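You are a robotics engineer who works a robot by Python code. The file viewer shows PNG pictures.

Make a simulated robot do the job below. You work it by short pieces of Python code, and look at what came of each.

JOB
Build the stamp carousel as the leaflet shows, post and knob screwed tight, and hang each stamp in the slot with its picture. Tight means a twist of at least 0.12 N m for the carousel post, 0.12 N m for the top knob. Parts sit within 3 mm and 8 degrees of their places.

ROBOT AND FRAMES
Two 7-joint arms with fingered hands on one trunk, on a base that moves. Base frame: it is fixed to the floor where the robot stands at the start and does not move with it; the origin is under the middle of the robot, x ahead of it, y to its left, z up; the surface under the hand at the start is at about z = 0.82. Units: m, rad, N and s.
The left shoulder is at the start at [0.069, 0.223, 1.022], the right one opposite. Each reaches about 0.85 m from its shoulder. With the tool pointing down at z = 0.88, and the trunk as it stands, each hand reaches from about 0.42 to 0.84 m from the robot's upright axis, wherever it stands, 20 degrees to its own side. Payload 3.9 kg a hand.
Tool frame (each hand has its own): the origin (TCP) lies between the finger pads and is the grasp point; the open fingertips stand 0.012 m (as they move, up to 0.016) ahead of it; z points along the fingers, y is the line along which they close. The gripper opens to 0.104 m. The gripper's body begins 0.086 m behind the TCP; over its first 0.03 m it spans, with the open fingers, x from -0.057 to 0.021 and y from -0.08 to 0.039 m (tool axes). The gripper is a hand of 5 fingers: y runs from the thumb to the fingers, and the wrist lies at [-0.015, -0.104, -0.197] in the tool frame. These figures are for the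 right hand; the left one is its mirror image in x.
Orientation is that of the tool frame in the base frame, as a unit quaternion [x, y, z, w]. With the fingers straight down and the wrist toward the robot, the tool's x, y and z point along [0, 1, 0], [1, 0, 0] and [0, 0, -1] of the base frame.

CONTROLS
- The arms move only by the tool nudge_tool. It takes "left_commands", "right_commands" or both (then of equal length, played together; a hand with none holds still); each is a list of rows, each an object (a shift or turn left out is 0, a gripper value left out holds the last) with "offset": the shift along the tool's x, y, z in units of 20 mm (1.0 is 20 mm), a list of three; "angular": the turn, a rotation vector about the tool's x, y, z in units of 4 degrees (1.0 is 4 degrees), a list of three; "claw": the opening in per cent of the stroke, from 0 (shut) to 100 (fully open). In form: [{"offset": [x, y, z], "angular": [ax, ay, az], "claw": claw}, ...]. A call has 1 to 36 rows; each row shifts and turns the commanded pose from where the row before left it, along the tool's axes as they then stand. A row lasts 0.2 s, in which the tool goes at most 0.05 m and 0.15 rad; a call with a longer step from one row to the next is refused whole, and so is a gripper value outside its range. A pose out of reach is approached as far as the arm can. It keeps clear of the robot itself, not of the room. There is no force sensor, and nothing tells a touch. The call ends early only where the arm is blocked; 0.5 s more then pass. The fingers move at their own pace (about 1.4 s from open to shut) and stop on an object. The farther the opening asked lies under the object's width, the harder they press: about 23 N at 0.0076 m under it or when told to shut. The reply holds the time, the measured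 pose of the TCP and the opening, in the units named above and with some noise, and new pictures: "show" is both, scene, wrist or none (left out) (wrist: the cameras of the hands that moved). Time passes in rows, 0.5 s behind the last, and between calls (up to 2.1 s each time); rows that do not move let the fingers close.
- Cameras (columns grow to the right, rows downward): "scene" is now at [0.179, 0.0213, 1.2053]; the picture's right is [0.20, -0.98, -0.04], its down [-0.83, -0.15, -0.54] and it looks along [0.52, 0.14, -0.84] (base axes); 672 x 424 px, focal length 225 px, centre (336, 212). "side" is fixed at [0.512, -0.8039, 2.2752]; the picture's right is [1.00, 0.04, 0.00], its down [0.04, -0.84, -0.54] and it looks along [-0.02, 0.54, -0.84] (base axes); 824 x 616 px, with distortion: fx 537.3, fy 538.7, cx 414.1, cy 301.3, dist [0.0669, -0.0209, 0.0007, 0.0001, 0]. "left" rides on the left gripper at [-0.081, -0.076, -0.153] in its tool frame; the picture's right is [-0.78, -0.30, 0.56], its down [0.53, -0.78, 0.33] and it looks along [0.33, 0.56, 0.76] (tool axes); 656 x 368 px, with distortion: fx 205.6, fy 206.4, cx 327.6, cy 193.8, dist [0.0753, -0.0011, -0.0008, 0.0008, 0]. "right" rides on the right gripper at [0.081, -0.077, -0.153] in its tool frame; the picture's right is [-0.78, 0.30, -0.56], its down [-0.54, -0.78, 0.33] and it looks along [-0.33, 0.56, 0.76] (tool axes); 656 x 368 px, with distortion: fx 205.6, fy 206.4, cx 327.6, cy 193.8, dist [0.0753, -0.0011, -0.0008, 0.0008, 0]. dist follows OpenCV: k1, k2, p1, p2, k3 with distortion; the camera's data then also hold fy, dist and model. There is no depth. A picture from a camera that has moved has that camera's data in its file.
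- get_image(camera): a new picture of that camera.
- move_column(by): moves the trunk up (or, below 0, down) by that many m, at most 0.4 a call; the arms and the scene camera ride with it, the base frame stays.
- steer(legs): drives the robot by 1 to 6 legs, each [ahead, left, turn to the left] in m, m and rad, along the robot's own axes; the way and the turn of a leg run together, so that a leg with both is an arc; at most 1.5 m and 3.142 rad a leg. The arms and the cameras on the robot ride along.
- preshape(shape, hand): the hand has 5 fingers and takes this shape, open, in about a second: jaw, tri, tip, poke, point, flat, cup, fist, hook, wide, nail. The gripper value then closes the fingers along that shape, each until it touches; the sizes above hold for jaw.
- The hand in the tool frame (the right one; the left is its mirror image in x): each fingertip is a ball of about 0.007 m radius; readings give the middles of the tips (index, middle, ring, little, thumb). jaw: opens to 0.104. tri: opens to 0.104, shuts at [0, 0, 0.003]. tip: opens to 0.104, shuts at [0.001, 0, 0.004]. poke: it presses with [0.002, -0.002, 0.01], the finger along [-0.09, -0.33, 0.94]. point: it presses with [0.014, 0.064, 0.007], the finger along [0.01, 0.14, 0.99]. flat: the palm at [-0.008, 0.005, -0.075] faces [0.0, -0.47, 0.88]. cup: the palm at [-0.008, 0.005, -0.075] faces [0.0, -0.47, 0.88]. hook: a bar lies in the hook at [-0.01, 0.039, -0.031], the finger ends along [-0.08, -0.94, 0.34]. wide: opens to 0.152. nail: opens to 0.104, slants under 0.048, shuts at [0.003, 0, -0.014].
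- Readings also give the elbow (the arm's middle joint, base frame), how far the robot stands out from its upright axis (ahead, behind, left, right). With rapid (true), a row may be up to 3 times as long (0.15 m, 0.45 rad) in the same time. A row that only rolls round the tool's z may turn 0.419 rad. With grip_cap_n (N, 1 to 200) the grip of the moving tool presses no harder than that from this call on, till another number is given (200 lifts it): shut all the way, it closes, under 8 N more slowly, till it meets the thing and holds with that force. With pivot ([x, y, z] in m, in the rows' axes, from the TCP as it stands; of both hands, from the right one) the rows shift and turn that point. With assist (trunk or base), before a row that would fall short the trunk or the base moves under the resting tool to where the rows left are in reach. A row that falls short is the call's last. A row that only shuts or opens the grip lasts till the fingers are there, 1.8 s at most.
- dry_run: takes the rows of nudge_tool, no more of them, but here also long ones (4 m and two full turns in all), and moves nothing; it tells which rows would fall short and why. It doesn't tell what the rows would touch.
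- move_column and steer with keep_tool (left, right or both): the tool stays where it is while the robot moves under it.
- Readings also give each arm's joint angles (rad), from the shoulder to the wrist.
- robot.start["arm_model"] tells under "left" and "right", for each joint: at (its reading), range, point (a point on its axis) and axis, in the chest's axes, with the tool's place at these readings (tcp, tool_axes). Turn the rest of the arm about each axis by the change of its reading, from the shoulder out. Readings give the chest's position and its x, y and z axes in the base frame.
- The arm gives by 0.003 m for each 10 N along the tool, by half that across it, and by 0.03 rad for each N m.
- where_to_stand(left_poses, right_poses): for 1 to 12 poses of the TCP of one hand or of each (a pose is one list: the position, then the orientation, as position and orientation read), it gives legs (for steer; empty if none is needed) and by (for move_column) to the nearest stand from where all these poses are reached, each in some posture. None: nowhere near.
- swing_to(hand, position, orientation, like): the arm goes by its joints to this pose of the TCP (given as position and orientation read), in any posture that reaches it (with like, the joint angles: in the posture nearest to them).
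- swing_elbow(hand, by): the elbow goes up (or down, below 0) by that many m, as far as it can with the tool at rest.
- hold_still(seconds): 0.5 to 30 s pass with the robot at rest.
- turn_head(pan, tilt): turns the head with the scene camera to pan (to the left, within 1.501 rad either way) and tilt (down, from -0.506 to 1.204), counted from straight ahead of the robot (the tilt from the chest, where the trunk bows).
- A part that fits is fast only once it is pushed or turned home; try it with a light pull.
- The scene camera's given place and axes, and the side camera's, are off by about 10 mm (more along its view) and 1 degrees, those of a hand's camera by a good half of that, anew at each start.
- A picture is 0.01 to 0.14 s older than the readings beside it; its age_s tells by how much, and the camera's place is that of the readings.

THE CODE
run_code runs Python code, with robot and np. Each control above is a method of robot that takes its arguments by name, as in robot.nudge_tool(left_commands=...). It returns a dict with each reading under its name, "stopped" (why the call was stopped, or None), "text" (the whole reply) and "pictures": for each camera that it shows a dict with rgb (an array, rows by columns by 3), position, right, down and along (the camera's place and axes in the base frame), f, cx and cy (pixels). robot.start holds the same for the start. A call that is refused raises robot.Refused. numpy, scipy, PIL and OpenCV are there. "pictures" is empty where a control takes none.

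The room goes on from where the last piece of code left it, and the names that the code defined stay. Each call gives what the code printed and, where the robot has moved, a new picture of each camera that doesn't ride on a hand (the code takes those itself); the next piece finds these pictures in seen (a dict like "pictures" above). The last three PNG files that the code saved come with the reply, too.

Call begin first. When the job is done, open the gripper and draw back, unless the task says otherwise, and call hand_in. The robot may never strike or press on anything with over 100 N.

Request:
begin()

```text
The code runs in /workdir/runs/start0.
time_s: 0.0
left_position: [0.2638, 0.4089, 1.1446]
left_orientation: [0.707, 0.707, 0.0, 0.0]
left_gripper_width: 0.1037
left_shape: jaw
left_fingertips: [[-0.0064, 0.0575, 0.002], [0.0109, 0.0597, 0.0033], [0.0279, 0.0601, 0.0], [0.0425, 0.0572, -0.0186], [0.0002, -0.0594, 0.0021]]
left_joint angles: [1.122, 2.164, -0.024, 1.948, 2.203, -1.6, 0.297]
left_elbow: [-0.0644, 0.4966, 1.1484]
right_position: [0.4297, 0.0815, 1.0889]
right_orientation: [0.707, 0.707, -0.001, 0.0]
right_gripper_width: 0.1035
right_shape: jaw
right_fingertips: [[0.0066, 0.0581, 0.0026], [-0.0109, 0.059, 0.0028], [-0.0278, 0.059, -0.0005], [-0.043, 0.0572, -0.0193], [-0.0008, -0.0591, 0.0017]]
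right_joint angles: [2.337, 0.068, -1.29, 1.607, -1.651, 1.847, -1.623]
right_elbow: [0.3429, -0.2258, 1.2024]
trunk travel left (down, up): [-0.15, 0.241]
robot x, y, heading: [-0.0012, -0.0016, -0.004]
stands out: [0.505, 0.433, 0.573, 0.284]
chest position: [0.0305, 0.002, 1.0302]
chest axes: [[0.9785, -0.0004, -0.2062], [0.0, 1.0, -0.0021], [0.2062, 0.0021, 0.9785]]
head pan, tilt: [0.208, 0.794]
at 0 s; pictures: scene, side
```

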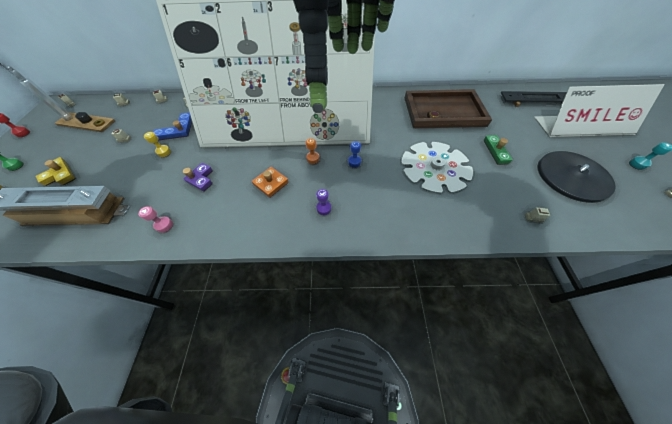

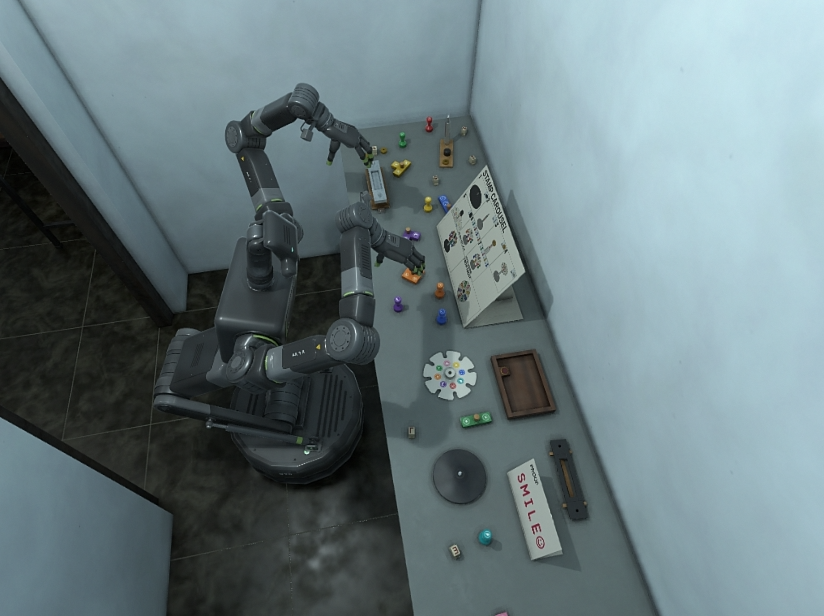

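```python
import numpy as np, cv2, json
from PIL import Image
print(robot.start.keys())
print(robot.start['arm_model'])
for k,v in robot.start['pictures'].items():
    print(k,{a:(b if a!='rgb' else b.shape) for a,b in v.items()})
def save(img,name,scale=1,crop=None):
    if isinstance(img,dict): img=img['rgb']
    if crop: img=img[crop[1]:crop[3],crop[0]:crop[2]]
    if scale!=1: img=cv2.resize(img,None,fx=scale,fy=scale,interpolation=cv2.INTER_CUBIC)
    Image.fromarray(img).save(name)
r=robot.get_image(camera='right'); print(r.keys()); save(r['pictures']['right'],'r.png',2)
print({a:(b if a!='rgb' else b.shape) for a,b in r['pictures']['right'].items()})
r=robot.get_image(camera='left'); save(r['pictures']['left'],'l.png',2)
save(robot.start['pictures']['side'],'side.png',3,(330,100,650,616))
```

```text
dict_keys(['stopped', 'text', 'time_s', 'left_position', 'left_orientation', 'left_gripper_width', 'left_shape', 'left_fingertips', 'left_joint angles', 'left_elbow', 'right_position', 'right_orientation', 'right_gripper_width', 'right_shape', 'right_fingertips', 'right_joint angles', 'right_elbow', 'trunk travel left (down, up)', 'robot x, y, heading', 'stands out', 'chest position', 'chest axes', 'head pan, tilt', 'pictures', 'arm_model'])
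{'left': {'at': [1.12137, 2.16473, -0.02443, 1.94796, 2.2033, -1.60082, 0.29618], 'range': [[-1.15192, 2.96706], [-0.40143, 2.56563], [-2.56563, 2.56563], [0.03491, 2.51327], [-2.86234, 2.86234], [-2.00713, 2.00713], [-3.00197, 3.00197]], 'point': [[0.0394, 0.1514, 0.0009], [0.0394, 0.2209, 0.001], [-0.0102, 0.3023, 0.025], [-0.1169, 0.4924, 0.099], [-0.0642, 0.4794, 0.1816], [0.0604, 0.419, 0.3336], [0.1018, 0.4192, 0.2974]], 'axis': [[0.0004, -1.0, -0.0021], [0.434, -0.0017, 0.9009], [0.5045, -0.828, -0.2446], [0.7356, 0.5605, -0.3804], [-0.6061, 0.2938, -0.7391], [-0.1909, -0.9558, -0.2234], [-0.7536, -0.0031, 0.6573]], 'slides': [False, False, False, False, False, False, False], 'tcp': [0.2033, 0.4048, 0.1621], 'tool_axes': [[-0.001, 1.0, 0.0037], [0.9785, 0.0002, 0.2062], [0.2062, 0.0038, -0.9785]]}, 'right': {'at': [2.33612, 0.06842, -1.2905, 1.60797, -1.65056, 1.84656, -1.62368], 'range': [[-1.15192, 2.96706], [-0.40143, 2.56563], [-2.56563, 2.56563], [0.03491, 2.51327], [-2.86234, 2.86234], [-2.00713, 2.00713], [-3.00197, 3.00197]], 'point': [[0.0395, -0.1557, 0.0002], [0.0396, -0.2252, 0.0001], [0.1103, -0.232, 0.068], [0.2723, -0.2288, 0.2315], [0.27, -0.1366, 0.2669], [0.2347, 0.0608, 0.3124], [0.2761, 0.061, 0.2762]], 'axis': [[0.0004, -1.0, -0.0021], [0.6931, 0.0018, -0.7209], [0.7192, -0.0694, 0.6913], [-0.6795, -0.2778, 0.679], [-0.1715, 0.9601, 0.2211], [-0.6569, 0.0559, -0.7519], [0.7532, 0.0024, -0.6578]], 'slides': [False, False, False, False, False, False, False], 'tcp': [0.3775, 0.0765, 0.1409], 'tool_axes': [[0.0002, 1.0, 0.0038], [0.9786, -0.001, 0.2056], [0.2056, 0.0037, -0.9786]]}}
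scene {'position': array([0.179 , 0.0213, 1.2053]), 'right': array([ 0.2013, -0.9787, -0.0403]), 'down': array([-0.8274, -0.1478, -0.5418]), 'along': array([ 0.5243,  0.1424, -0.8395]), 'f': 225.2, 'cx': 336.0, 'cy': 212.0, 'age_s': 0.022, 'rgb': (424, 672, 3)}
right {'position': array([0.353 , 0.1638, 1.2414]), 'right': array([ 0.2963, -0.7757,  0.5572]), 'down': array([-0.7775, -0.5347, -0.331 ]), 'along': array([ 0.5547, -0.3352, -0.7616]), 'f': 205.6, 'cx': 327.6, 'cy': 193.8, 'fy': 206.4, 'dist': array([ 0.0753, -0.0011, -0.0008,  0.0008,  0.    ]), 'model': 'radial', 'age_s': 0.028, 'rgb': (368, 656, 3)}
left {'position': array([0.186 , 0.3288, 1.296 ]), 'right': array([-0.2962, -0.7752, -0.5579]), 'down': array([-0.777 ,  0.5353, -0.3313]), 'along': array([ 0.5555,  0.3354, -0.761 ]), 'f': 205.6, 'cx': 327.6, 'cy': 193.8, 'fy': 206.4, 'dist': array([ 0.0753, -0.0011, -0.0008,  0.0008,  0.    ]), 'model': 'radial', 'age_s': 0.051, 'rgb': (368, 656, 3)}
side {'position': array([ 0.512 , -0.8039,  2.2752]), 'right': array([0.9991, 0.0429, 0.    ]), 'down': array([ 0.0361, -0.8407, -0.5403]), 'along': array([-0.0232,  0.5398, -0.8415]), 'f': 537.3, 'cx': 414.1, 'cy': 301.3, 'fy': 538.7, 'dist': array([ 0.0669, -0.0209,  0.0007,  0.0001,  0.    ]), 'model': 'radial', 'age_s': 0.06, 'rgb': (616, 824, 3)}
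dict_keys(['stopped', 'text', 'taken', 'pictures'])
{'position': array([0.353 , 0.1638, 1.2414]), 'right': array([ 0.2963, -0.7757,  0.5572]), 'down': array([-0.7775, -0.5347, -0.331 ]), 'along': array([ 0.5547, -0.3352, -0.7616]), 'f': 205.6, 'cx': 327.6, 'cy': 193.8, 'fy': 206.4, 'dist': array([ 0.0753, -0.0011, -0.0008,  0.0008,  0.    ]), 'model': 'radial', 'age_s': 0.028, 'rgb': (368, 656, 3)}
at 0 s; pictures: r.png, l.png, side.png
```

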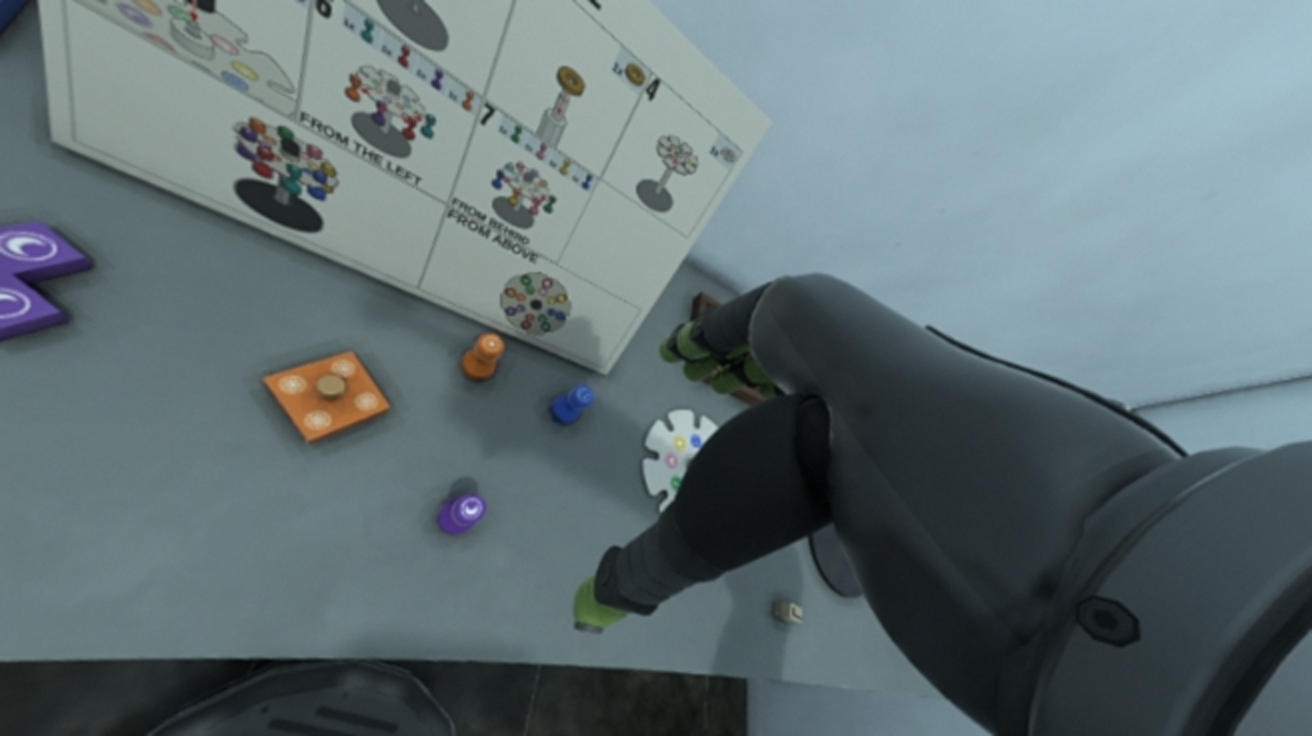

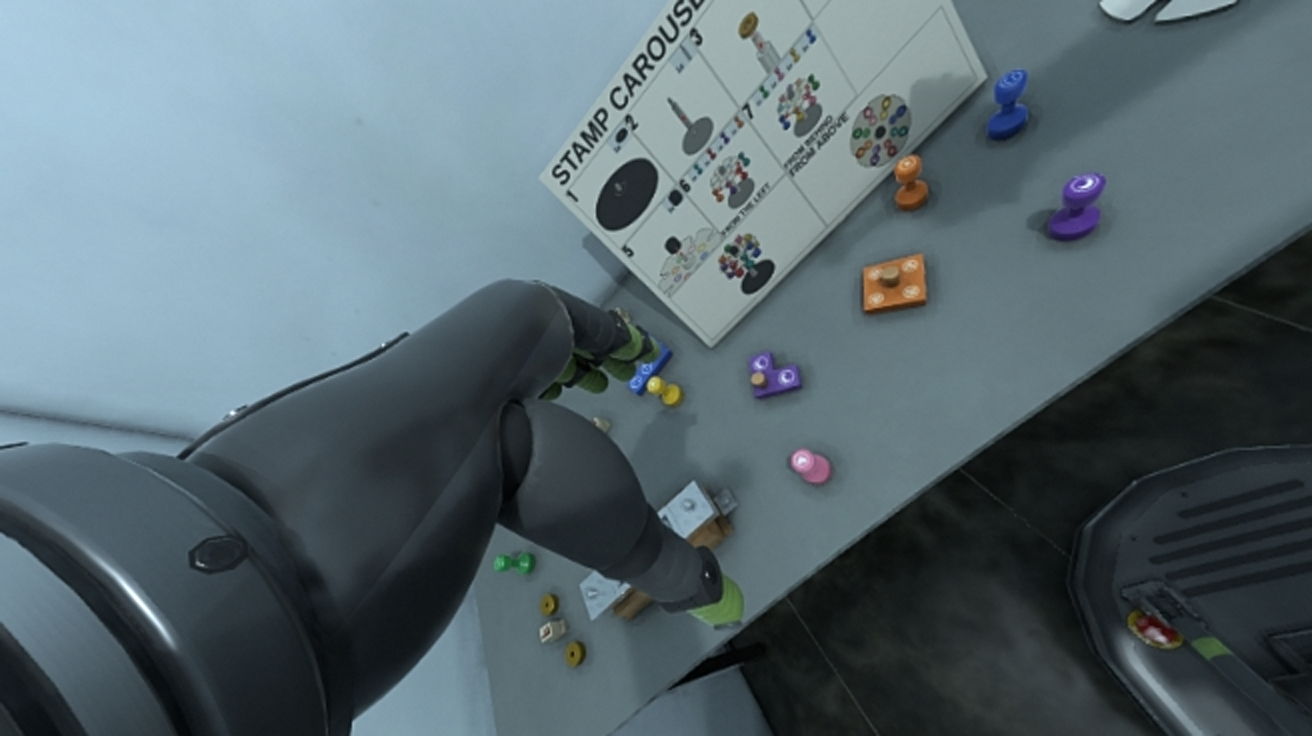

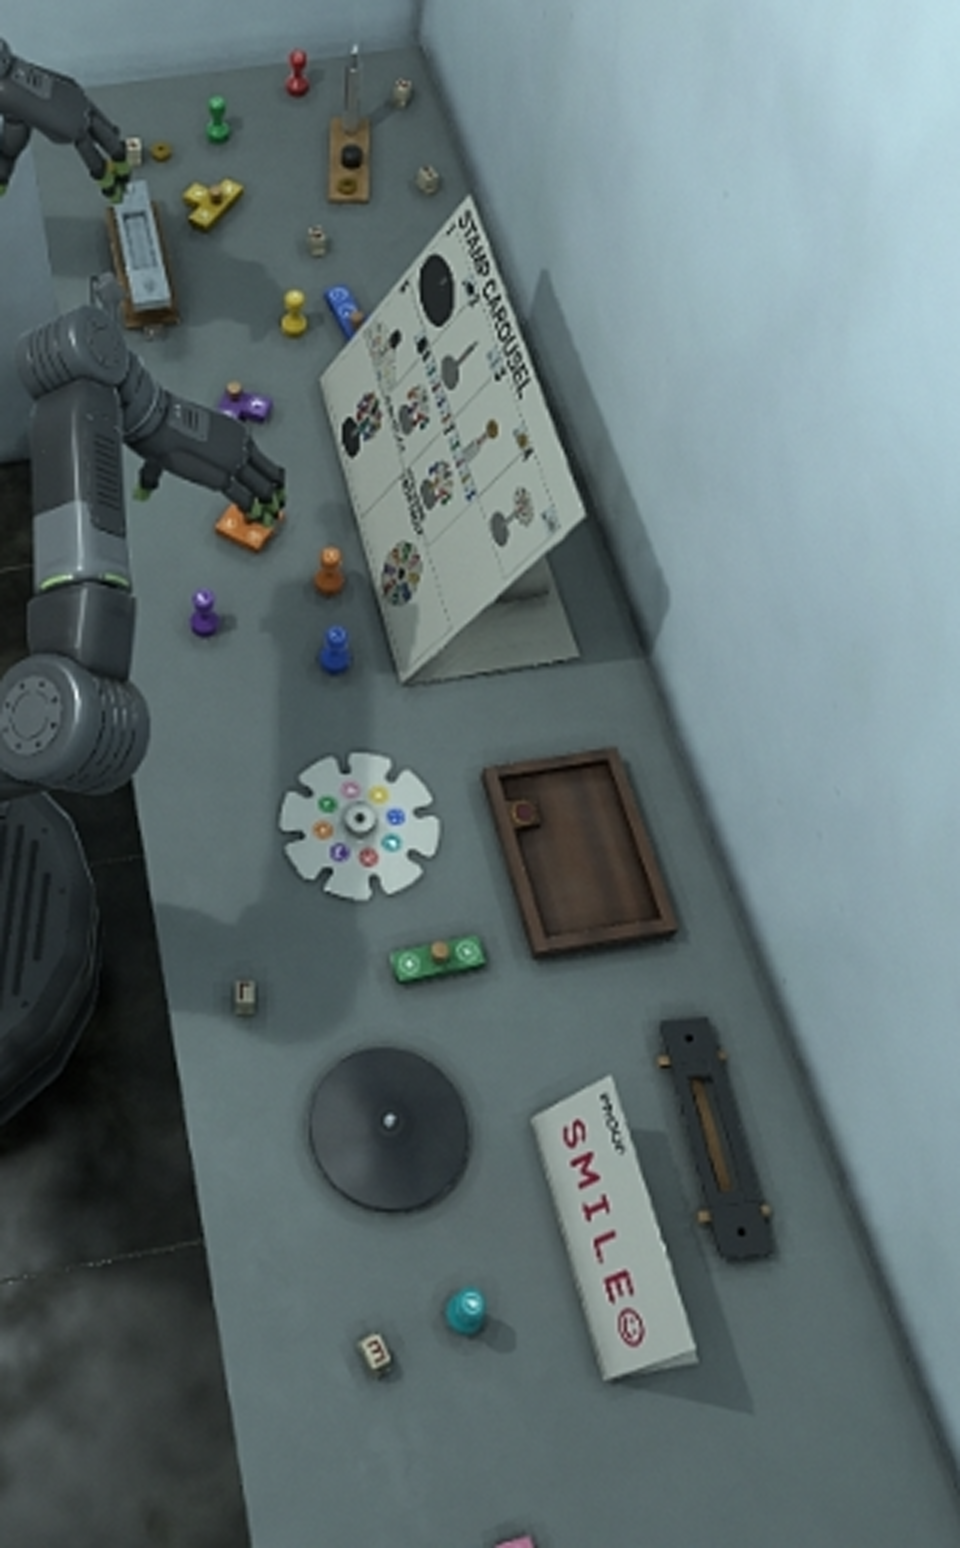

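```python
from scipy.spatial.transform import Rotation as Rot, Slerp
np.set_printoptions(precision=4,suppress=True,linewidth=160)
def Kd(c):
    K=np.array([[c['f'],0,c['cx']],[0,c.get('fy',c['f']),c['cy']],[0,0,1.]])
    d=np.array(c.get('dist',np.zeros(5)),float)
    return K,d
def camR(c):
    M=np.array([c['right'],c['down'],c['along']]).T
    U,_,Vt=np.linalg.svd(M); return U@Vt
def ray(c,u,v):
    K,d=Kd(c)
    p=cv2.undistortPointsIter(np.array([[[u,v]]],float),K,d,None,None,(3,100,1e-9))[0,0]
    w=camR(c)@np.array([p[0],p[1],1.]); return np.array(c['position'],float),w/np.linalg.norm(w)
def onz(c,u,v,z=0.82):
    o,w=ray(c,u,v); return o+w*(z-o[2])/w[2]
def proj(c,P):
    K,d=Kd(c); P=np.atleast_2d(np.array(P,float))
    Q=(P-c['position'])@camR(c)
    uv,_=cv2.projectPoints(Q,np.zeros(3),np.zeros(3),K,d)
    uv=uv[:,0]
    return uv[0] if len(uv)==1 else uv
def tri(obs):
    A=np.zeros((3,3));b=np.zeros(3);rs=[]
    for c,u,v in obs:
        o,w=ray(c,u,v);M=np.eye(3)-np.outer(w,w);A+=M;b+=M@o;rs.append((o,M))
    P=np.linalg.solve(A,b)
    return P,[round(float(np.linalg.norm(M@(P-o))),4) for o,M in rs]
S0=robot.start['pictures']['scene'];D0=robot.start['pictures']['side']
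def sd(u,v): return (330+u/3,100+v/3)
for n,a,b in [('basestud',(584,168),sd(390,1120)),('disc',(438,161),sd(360,818)),('purple',(323,195),sd(205,598)),('blue',(355,146),sd(337,635)),('orange',(311,145),sd(331,555)),('yellow',(149,136),sd(293,297)),('knob',(82,117),sd(351,155)),('leafBR',(369,143),sd(402,683)),('leafBL',(196,147),sd(320,378)),('teal',(663,148),sd(470,1300))]:
    print(n,*tri([(S0,*a),(D0,*b)]))
print('edge',onz(S0,0,266),onz(S0,672,250), onz(D0,*sd(250,1540)),onz(D0,*sd(130,780)))
print('back',onz(D0,*sd(420,50)),onz(D0,*sd(950,1440)))
print(robot.start['text'])
```

```text
basestud [ 0.6143 -0.4109  0.8338] [0.0019, 0.0019]
disc [ 0.5898 -0.1175  0.8272] [0.0022, 0.0022]
purple [0.4243 0.1094 0.8634] [0.0023, 0.0023]
blue [0.5628 0.0691 0.8674] [0.0036, 0.0036]
orange [0.5543 0.1677 0.8657] [0.0021, 0.0021]
yellow [0.4997 0.5179 0.8897] [0.0074, 0.0074]
knob [0.5629 0.7821 0.8687] [0.0094, 0.0094]
leafBR [0.6331 0.0432 0.82  ] [0.0039, 0.0039]
leafBL [0.5347 0.4509 0.8342] [0.012, 0.012]
teal [ 0.6751 -0.5568  0.857 ] [0.0035, 0.0035]
edge [0.1899 0.6854 0.82  ] [ 0.4453 -0.5007  0.82  ] [ 0.5068 -0.7246  0.82  ] [ 0.3585 -0.0845  0.82  ]
back [0.6617 1.0332 0.82  ] [ 1.0562 -0.6286  0.82  ]
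time_s: 0.0
left_position: [0.2638, 0.4089, 1.1446]
left_orientation: [0.707, 0.707, 0.0, 0.0]
left_gripper_width: 0.1037
left_shape: jaw
left_fingertips: [[-0.0064, 0.0575, 0.002], [0.0109, 0.0597, 0.0033], [0.0279, 0.0601, 0.0], [0.0425, 0.0572, -0.0186], [0.0002, -0.0594, 0.0021]]
left_joint angles: [1.122, 2.164, -0.024, 1.948, 2.203, -1.6, 0.297]
left_elbow: [-0.0644, 0.4966, 1.1484]
right_position: [0.4297, 0.0815, 1.0889]
right_orientation: [0.707, 0.707, -0.001, 0.0]
right_gripper_width: 0.1035
right_shape: jaw
right_fingertips: [[0.0066, 0.0581, 0.0026], [-0.0109, 0.059, 0.0028], [-0.0278, 0.059, -0.0005], [-0.043, 0.0572, -0.0193], [-0.0008, -0.0591, 0.0017]]
right_joint angles: [2.337, 0.068, -1.29, 1.607, -1.651, 1.847, -1.623]
right_elbow: [0.3429, -0.2258, 1.2024]
trunk travel left (down, up): [-0.15, 0.241]
robot x, y, heading: [-0.0012, -0.0016, -0.004]
stands out: [0.505, 0.433, 0.573, 0.284]
chest position: [0.0305, 0.002, 1.0302]
chest axes: [[0.9785, -0.0004, -0.2062], [0.0, 1.0, -0.0021], [0.2062, 0.0021, 0.9785]]
head pan, tilt: [0.208, 0.794]
at 0 s; pictures: none, as the robot has not moved
```

```python
R0=robot.start['pictures']['right'];L0=robot.start['pictures']['left']
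LBR,e=tri([(R0,607/2,374/2),(L0,987/2,78/2),(S0,369,143),(D0,*sd(402,683))]);print(LBR,e)
LBL,e=tri([(R0,50/2,142/2),(L0,711/2,346/2),(S0,196,147),(D0,*sd(320,378))]);print(LBL,e)
LTR,e=tri([(R0,770/2,124/2),(D0,*sd(585,518))]);print(LTR,e)
LTL,e=tri([(L0,540/2,180/2),(D0,*sd(470,196))]);print(LTL,e)
last=dict(robot.start)
CMD={}
def upd(r):
    global last
    for k,v in r.items():
        if k!='pictures': last[k]=v
    return r
def pose(h): return np.array(last[h+'_position'],float),Rot.from_quat(last[h+'_orientation']).as_matrix()
def sync(h=None):
    for x in ([h] if h else ['left','right']): CMD[x]=pose(x)
sync()
def mkrows(p0,R0_,p1,R1,step=0.03,astep=0.12,n=None,claw=None):
    rv=Rot.from_matrix(R0_.T@R1).as_rotvec()
    if n is None: n=max(1,int(np.ceil(max(np.linalg.norm(p1-p0)/step,np.linalg.norm(rv)/astep)-1e-9)))
    rows=[];Rc=R0_.copy();dR=Rot.from_rotvec(rv/n).as_matrix()
    for i in range(n):
        row={'offset':(Rc.T@(p1-p0)/n/0.02).tolist(),'angular':(np.degrees(rv/n)/4).tolist()}
        if claw is not None: row['claw']=float(claw)
        rows.append(row);Rc=Rc@dR
    return rows
def rep(h):
    p,R=pose(h);pc,Rc=CMD[h]
    print(h,'t',last['time_s'],'p',p,'err mm',((p-pc)*1000).round(1),'rot err deg',np.degrees(Rot.from_matrix(R@Rc.T).as_rotvec()).round(1),'w',last[h+'_gripper_width'],'q',last[h+'_joint angles'])
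def path(h,wps,step=0.03,astep=0.12,claw=None,verbose=True,**kw):
    p0,Ra=CMD[h];rows=[]
    for p1,R1 in wps:
        p1=p0 if p1 is None else np.array(p1,float); R1=Ra if R1 is None else R1
        rows+=mkrows(p0,Ra,p1,R1,step,astep,claw=claw);p0,Ra=p1,R1
    r=None
    for i in range(0,len(rows),36):
        r=upd(robot.nudge_tool(**{h+'_commands':rows[i:i+36]},**kw))
        if r['stopped']:
            print('STOPPED',r['stopped']);CMD[h]=(p0,Ra);rep(h);sync(h);return r
    CMD[h]=(p0,Ra)
    if verbose: rep(h)
    return r
def goto(h,p=None,R=None,**kw): return path(h,[(p,R)],**kw)
def dry(h,wps):
    p0,Ra=CMD[h];rows=[]
    for p1,R1 in wps:
        p1=p0 if p1 is None else np.array(p1,float); R1=Ra if R1 is None else R1
        rows+=mkrows(p0,Ra,p1,R1,n=1);p0,Ra=p1,R1
    r=robot.dry_run(**{h+'_commands':rows});print(r['text']);return r
def pic(c): return robot.get_image(camera=c)['pictures'][c]
RD=np.array([[0,1,0],[1,0,0],[0,0,-1.]])
def Rz(d): return Rot.from_euler('z',d,degrees=True).as_matrix()
def Ry(d): return Rot.from_euler('y',d,degrees=True).as_matrix()
def Rx(d): return Rot.from_euler('x',d,degrees=True).as_matrix()
def down(yaw=0,pitch=0,roll=0): return Rz(yaw)@Ry(-pitch)@Rx(roll)@RD   # pitch>0: fingers point forward
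def rect(c,O,ex,ey,w,h,res):
    us=np.arange(0,w,res);vs=np.arange(0,h,res)
    U,V=np.meshgrid(us,vs);P=O+U[...,None]*ex+V[...,None]*ey
    uv=proj(c,P.reshape(-1,3)).reshape(U.shape+(2,)).astype(np.float32)
    return cv2.remap(c['rgb'],uv[...,0],uv[...,1],cv2.INTER_CUBIC)
```

```text
[0.6263 0.0388 0.8273] [0.0106, 0.0164, 0.0072, 0.0059]
[0.527  0.4388 0.8451] [0.0092, 0.0117, 0.0122, 0.0142]
[0.7807 0.0762 1.08  ] [0.0067, 0.0067]
[0.6836 0.4705 1.0813] [0.0039, 0.0039]
at 0 s; pictures: none, as the robot has not moved
```

```python
ex=(LBR-LBL); ex[2]=0; ex/=np.linalg.norm(ex)
eu=(LTR-LBR)+(LTL-LBL); eu-=ex*(eu@ex); eu/=np.linalg.norm(eu)
ln=np.cross(ex,eu); print(ex,eu,ln)
LC=(LBR+LBL+LTR+LTL)/4
Rt=down(5,30)
pt=LC+ln*0.10+ex*0.07-eu*0.03
print(pt)
dry('right',[(pt,Rt)])
```

```text
[ 0.241  -0.9705  0.    ] [0.5297 0.1315 0.8379] [-0.8132 -0.2019  0.5458]
[0.5741 0.164  0.9879]
every row is in reach
right fingertips at the last pose, as now bent (base frame): [[0.624, 0.173, 1.015], [0.627, 0.156, 1.015], [0.626, 0.139, 1.018], [0.616, 0.123, 1.034], [0.523, 0.158, 0.957]]
at 0 s; pictures: scene, side
```

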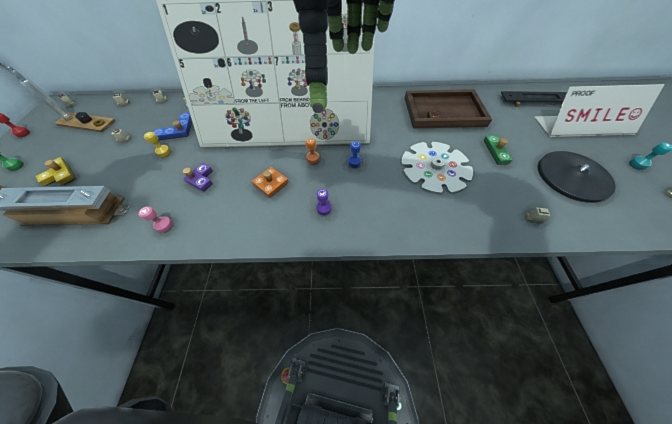

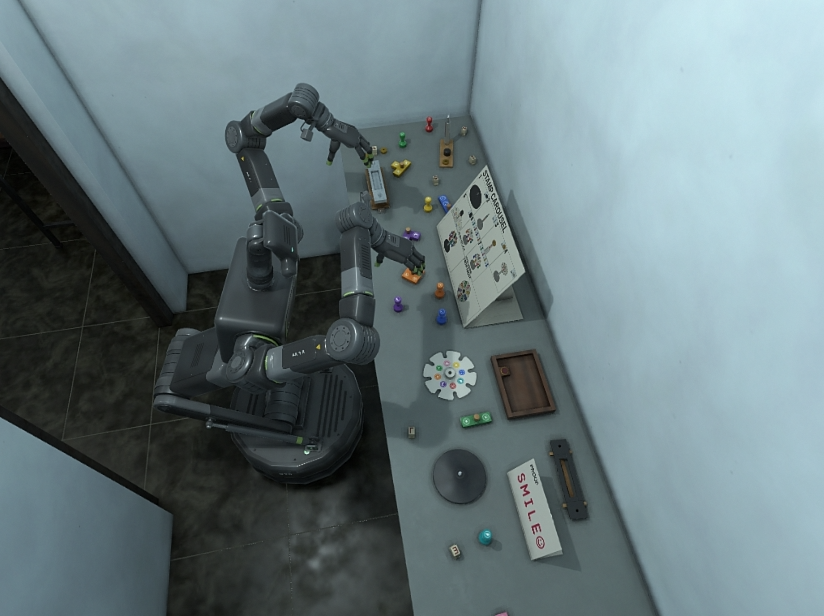

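```python
goto('right',pt,Rt,claw=30)
c=pic('right');save(c,'r.png',2)
save(rect(c,LTL-ex*0.01+eu*0.02,ex,-eu,0.44,0.34,0.0003),'leaf.png')
```

```text
right t 2.8 p [0.5711 0.1637 0.9892] err mm [-3.  -0.3  1.3] rot err deg [ 0.2  0.1 -0. ] w 0.0307 q [2.155, -0.093, -1.656, 1.539, -2.374, 1.475, -1.497]
at 3 s; pictures: scene, side, r.png, leaf.png
```

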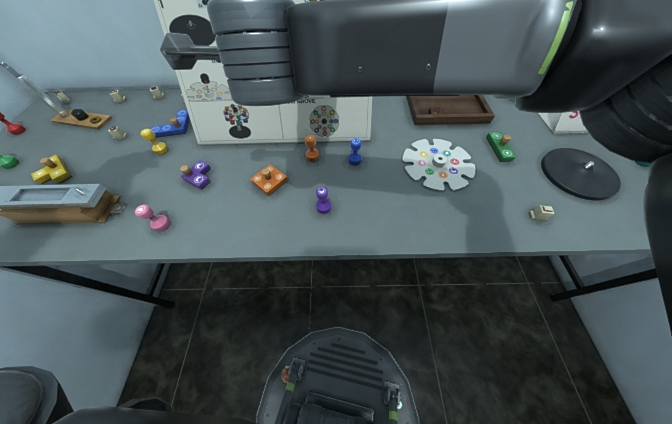

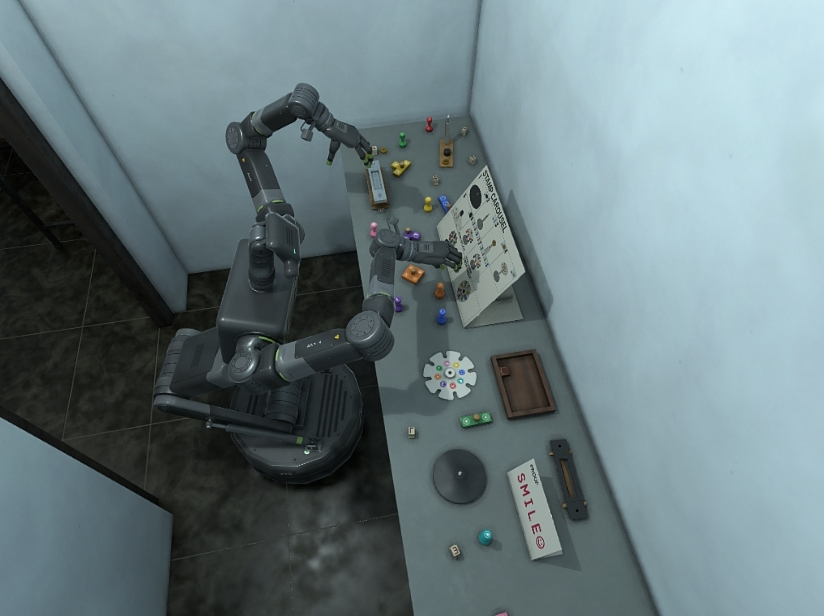

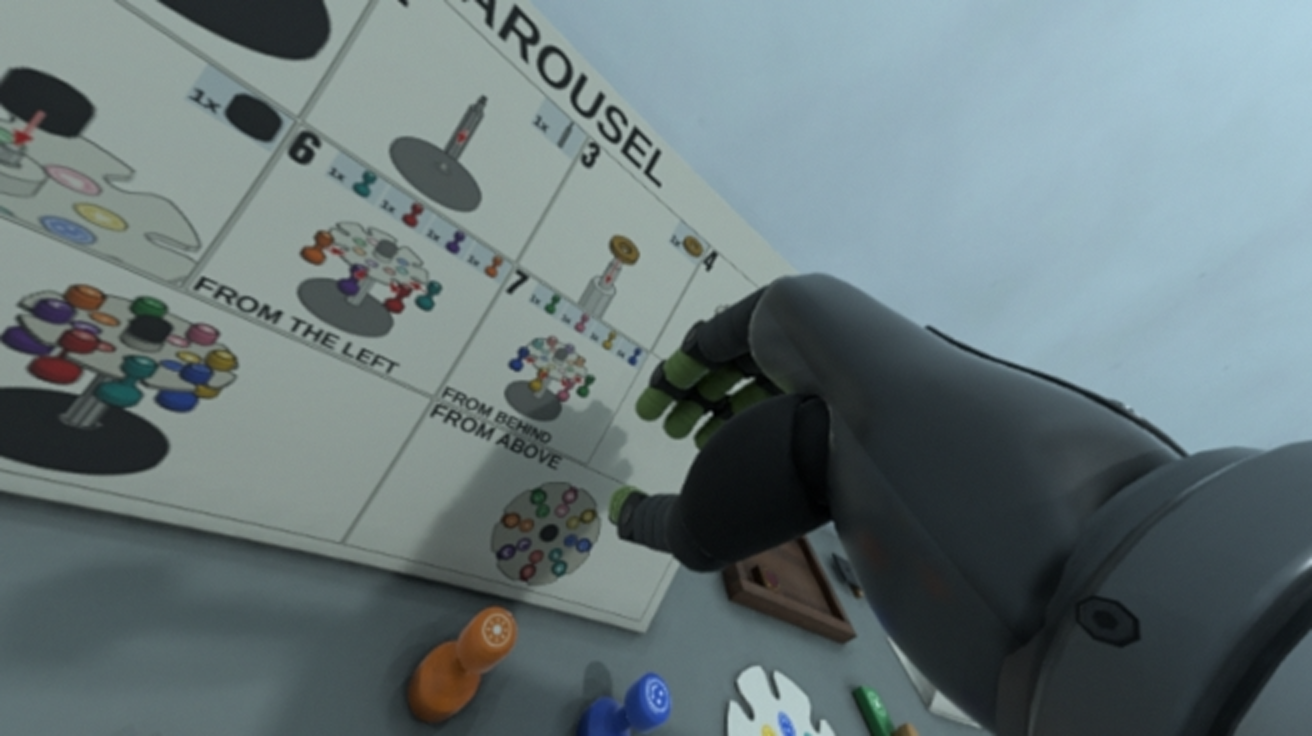

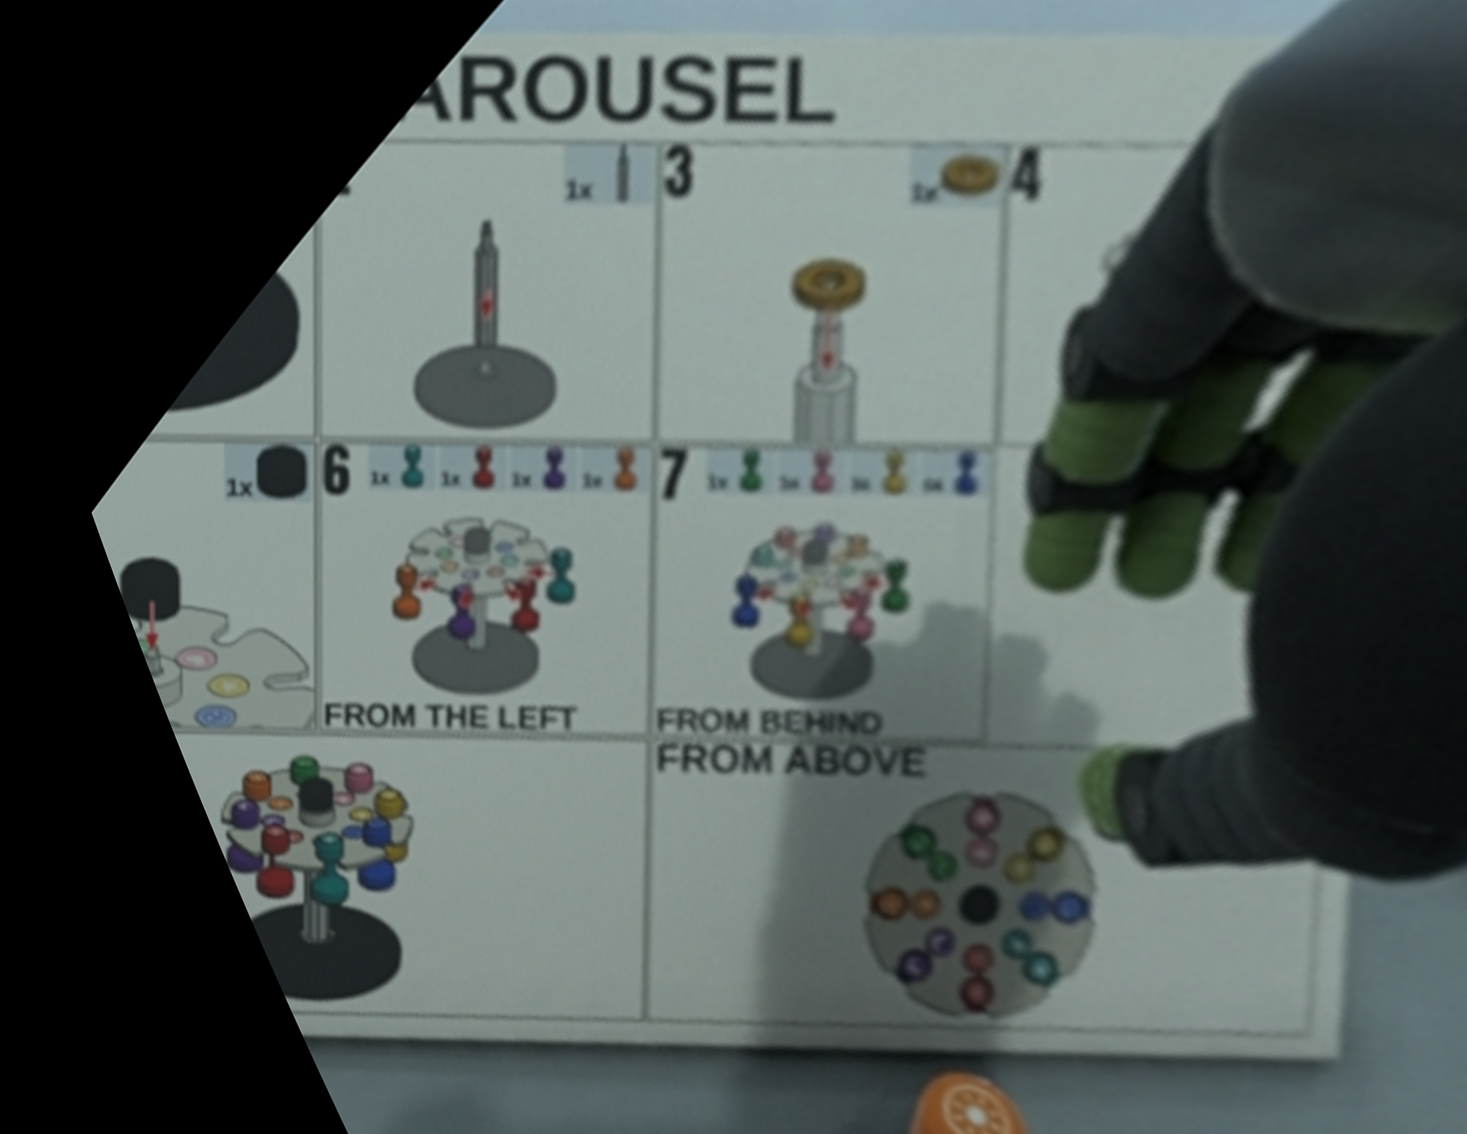

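```python
goto('right',LC+ln*0.08+ex*0.20+eu*0.05,down(0,35))
c=pic('right');save(c,'r.png',2)
save(rect(c,LTL+ex*0.08+eu*0.0,ex,-eu,0.36,0.24,0.00025),'leaf.png')
```

```text
right t 4.4 p [0.6634 0.0502 1.0472] err mm [-0.6 -2.2  3.2] rot err deg [ 0.1  0.  -0.1] w 0.0307 q [2.201, 0.161, -1.686, 1.51, -2.41, 1.33, -1.63]
at 4 s; pictures: scene, side, r.png, leaf.png
```

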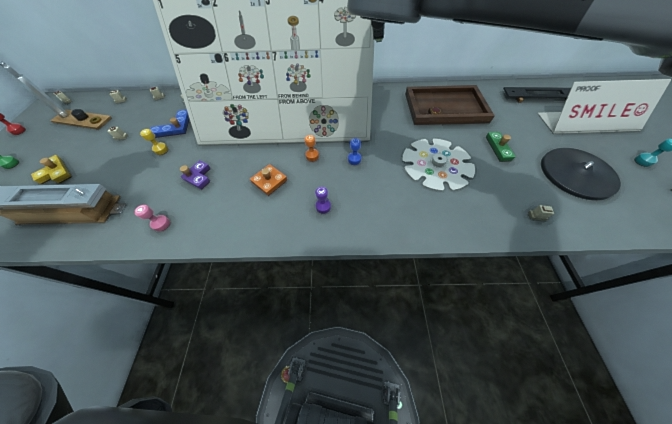

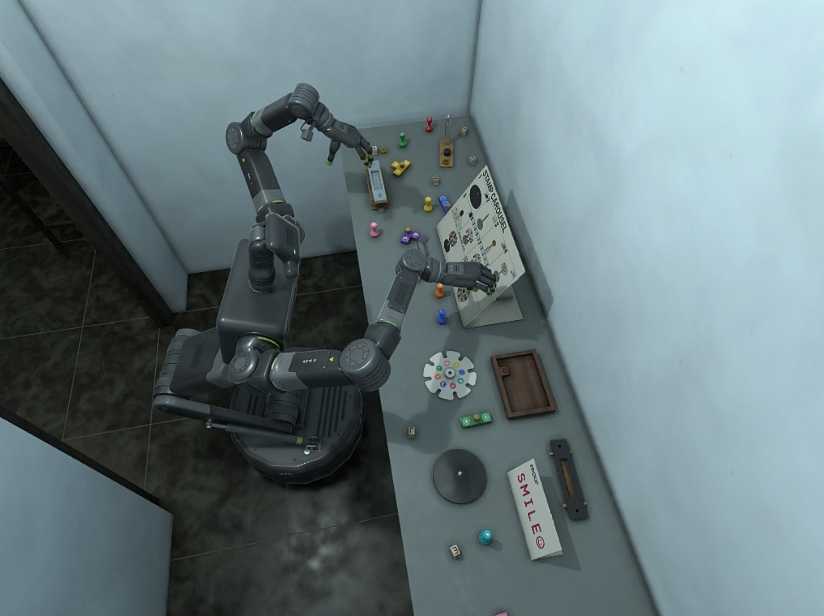

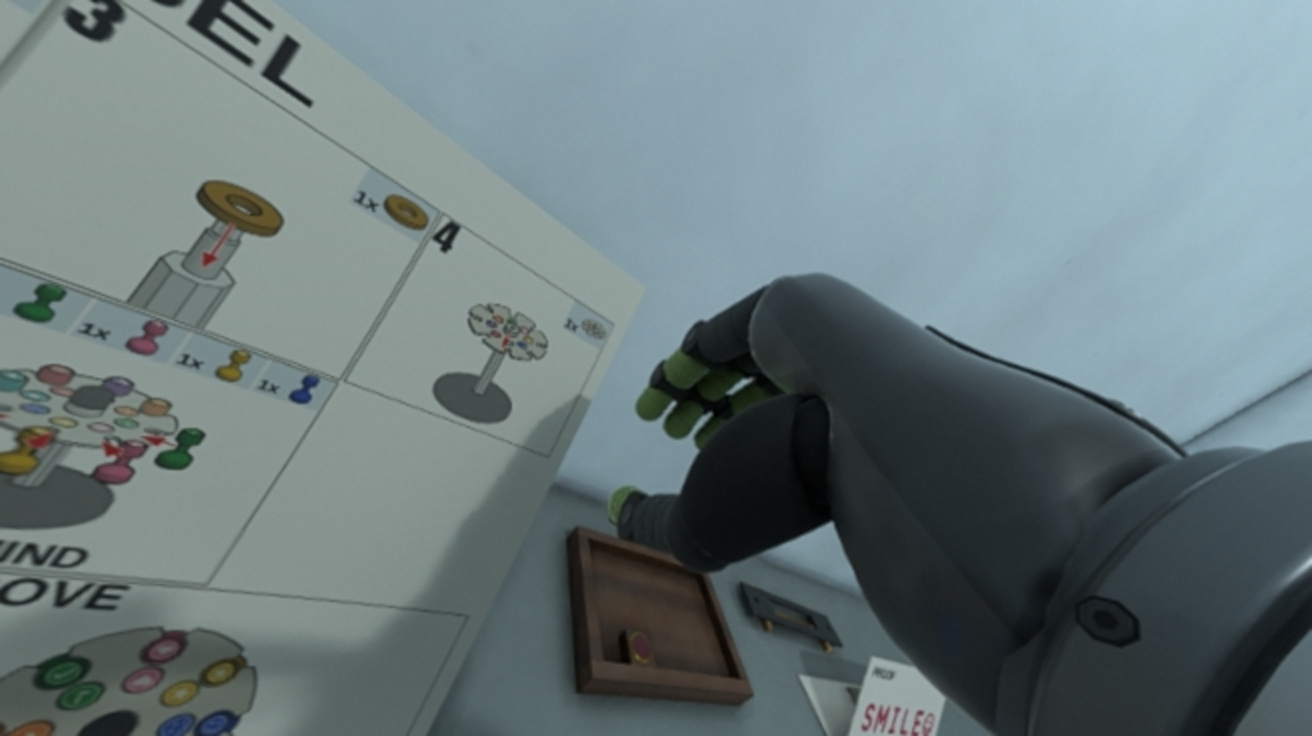

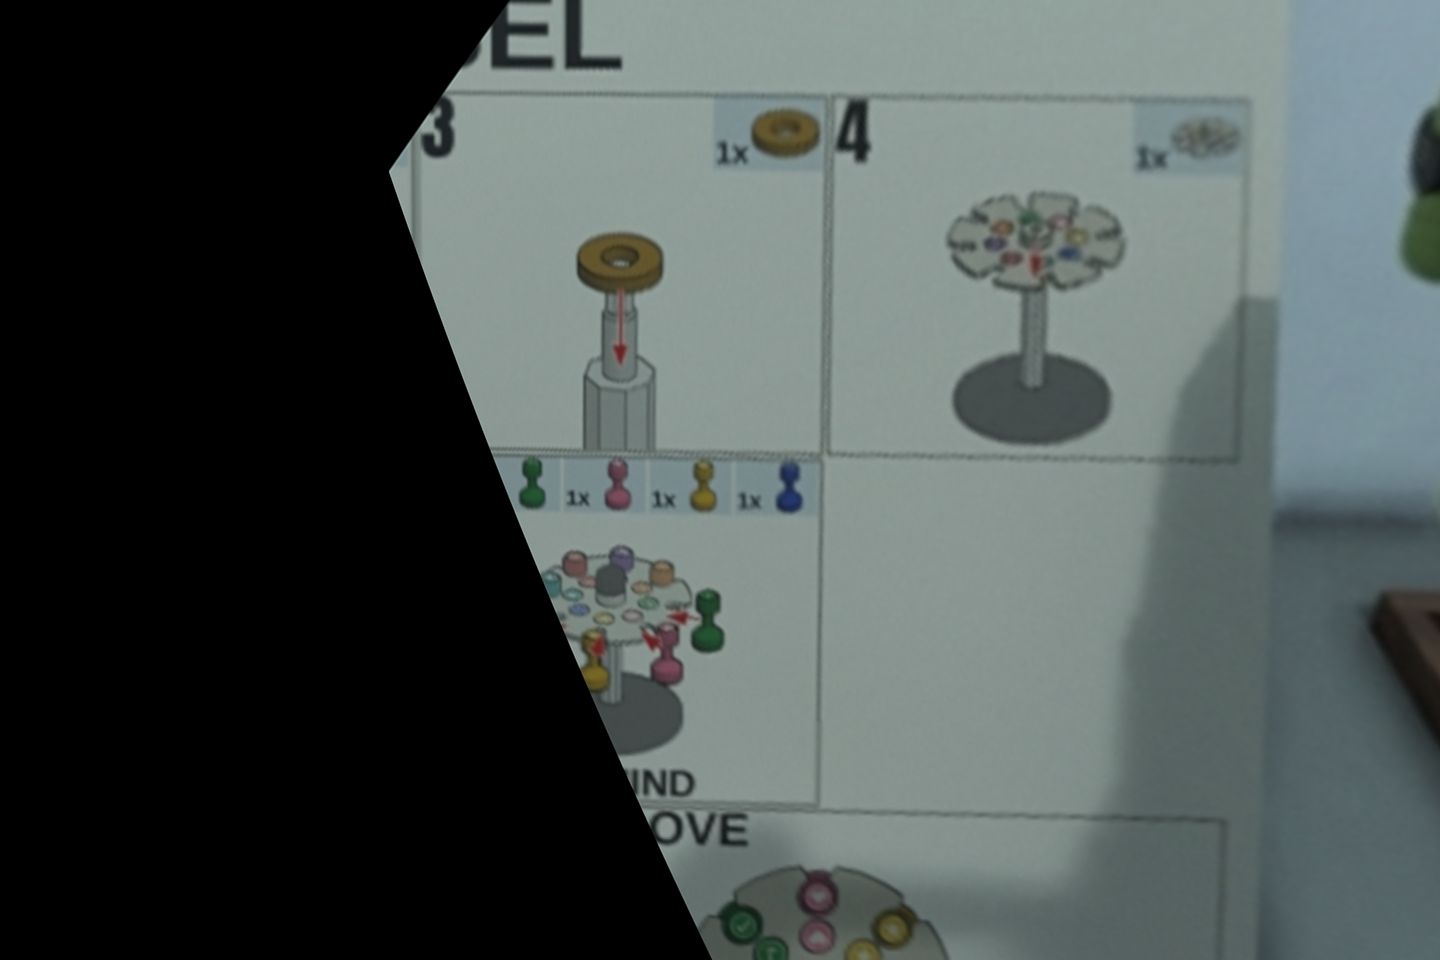

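```python
V={}
def snap(name,cam,scale=2,crop=None,fn=None):
    c=pic(cam); c=dict(c); c['cam']=cam
    if cam in('left','right'): c['tp'],c['tR']=pose(cam)
    c['robot']=list(last['robot x, y, heading'])
    V[name]=c
    if scale: save(c,(fn or name)+'.png',scale,crop)
    return c
path('right',[([0.58,-0.05,1.05],down(10,10)),([0.59,-0.17,0.93],down(13,0))],claw=100)
snap('d1','right')
goto('right',[0.62,-0.46,0.93],down(13,0))
snap('b1','right')
```

```text
right t 7.1 p [ 0.5875 -0.1716  0.9312] err mm [-2.5 -1.6  1.2] rot err deg [ 0.   0.  -0.1] w 0.0969 q [2.056, 0.806, -1.583, 1.765, -1.799, 1.239, -2.349]
right t 10.7 p [ 0.6103 -0.3903  0.9305] err mm [-9.7 69.7  0.5] rot err deg [ 0.   0.  -0.2] w 0.0969 q [1.972, 1.115, -1.503, 1.452, -1.593, 1.176, -3.014]
at 11 s; pictures: scene, side, d1.png, b1.png
```

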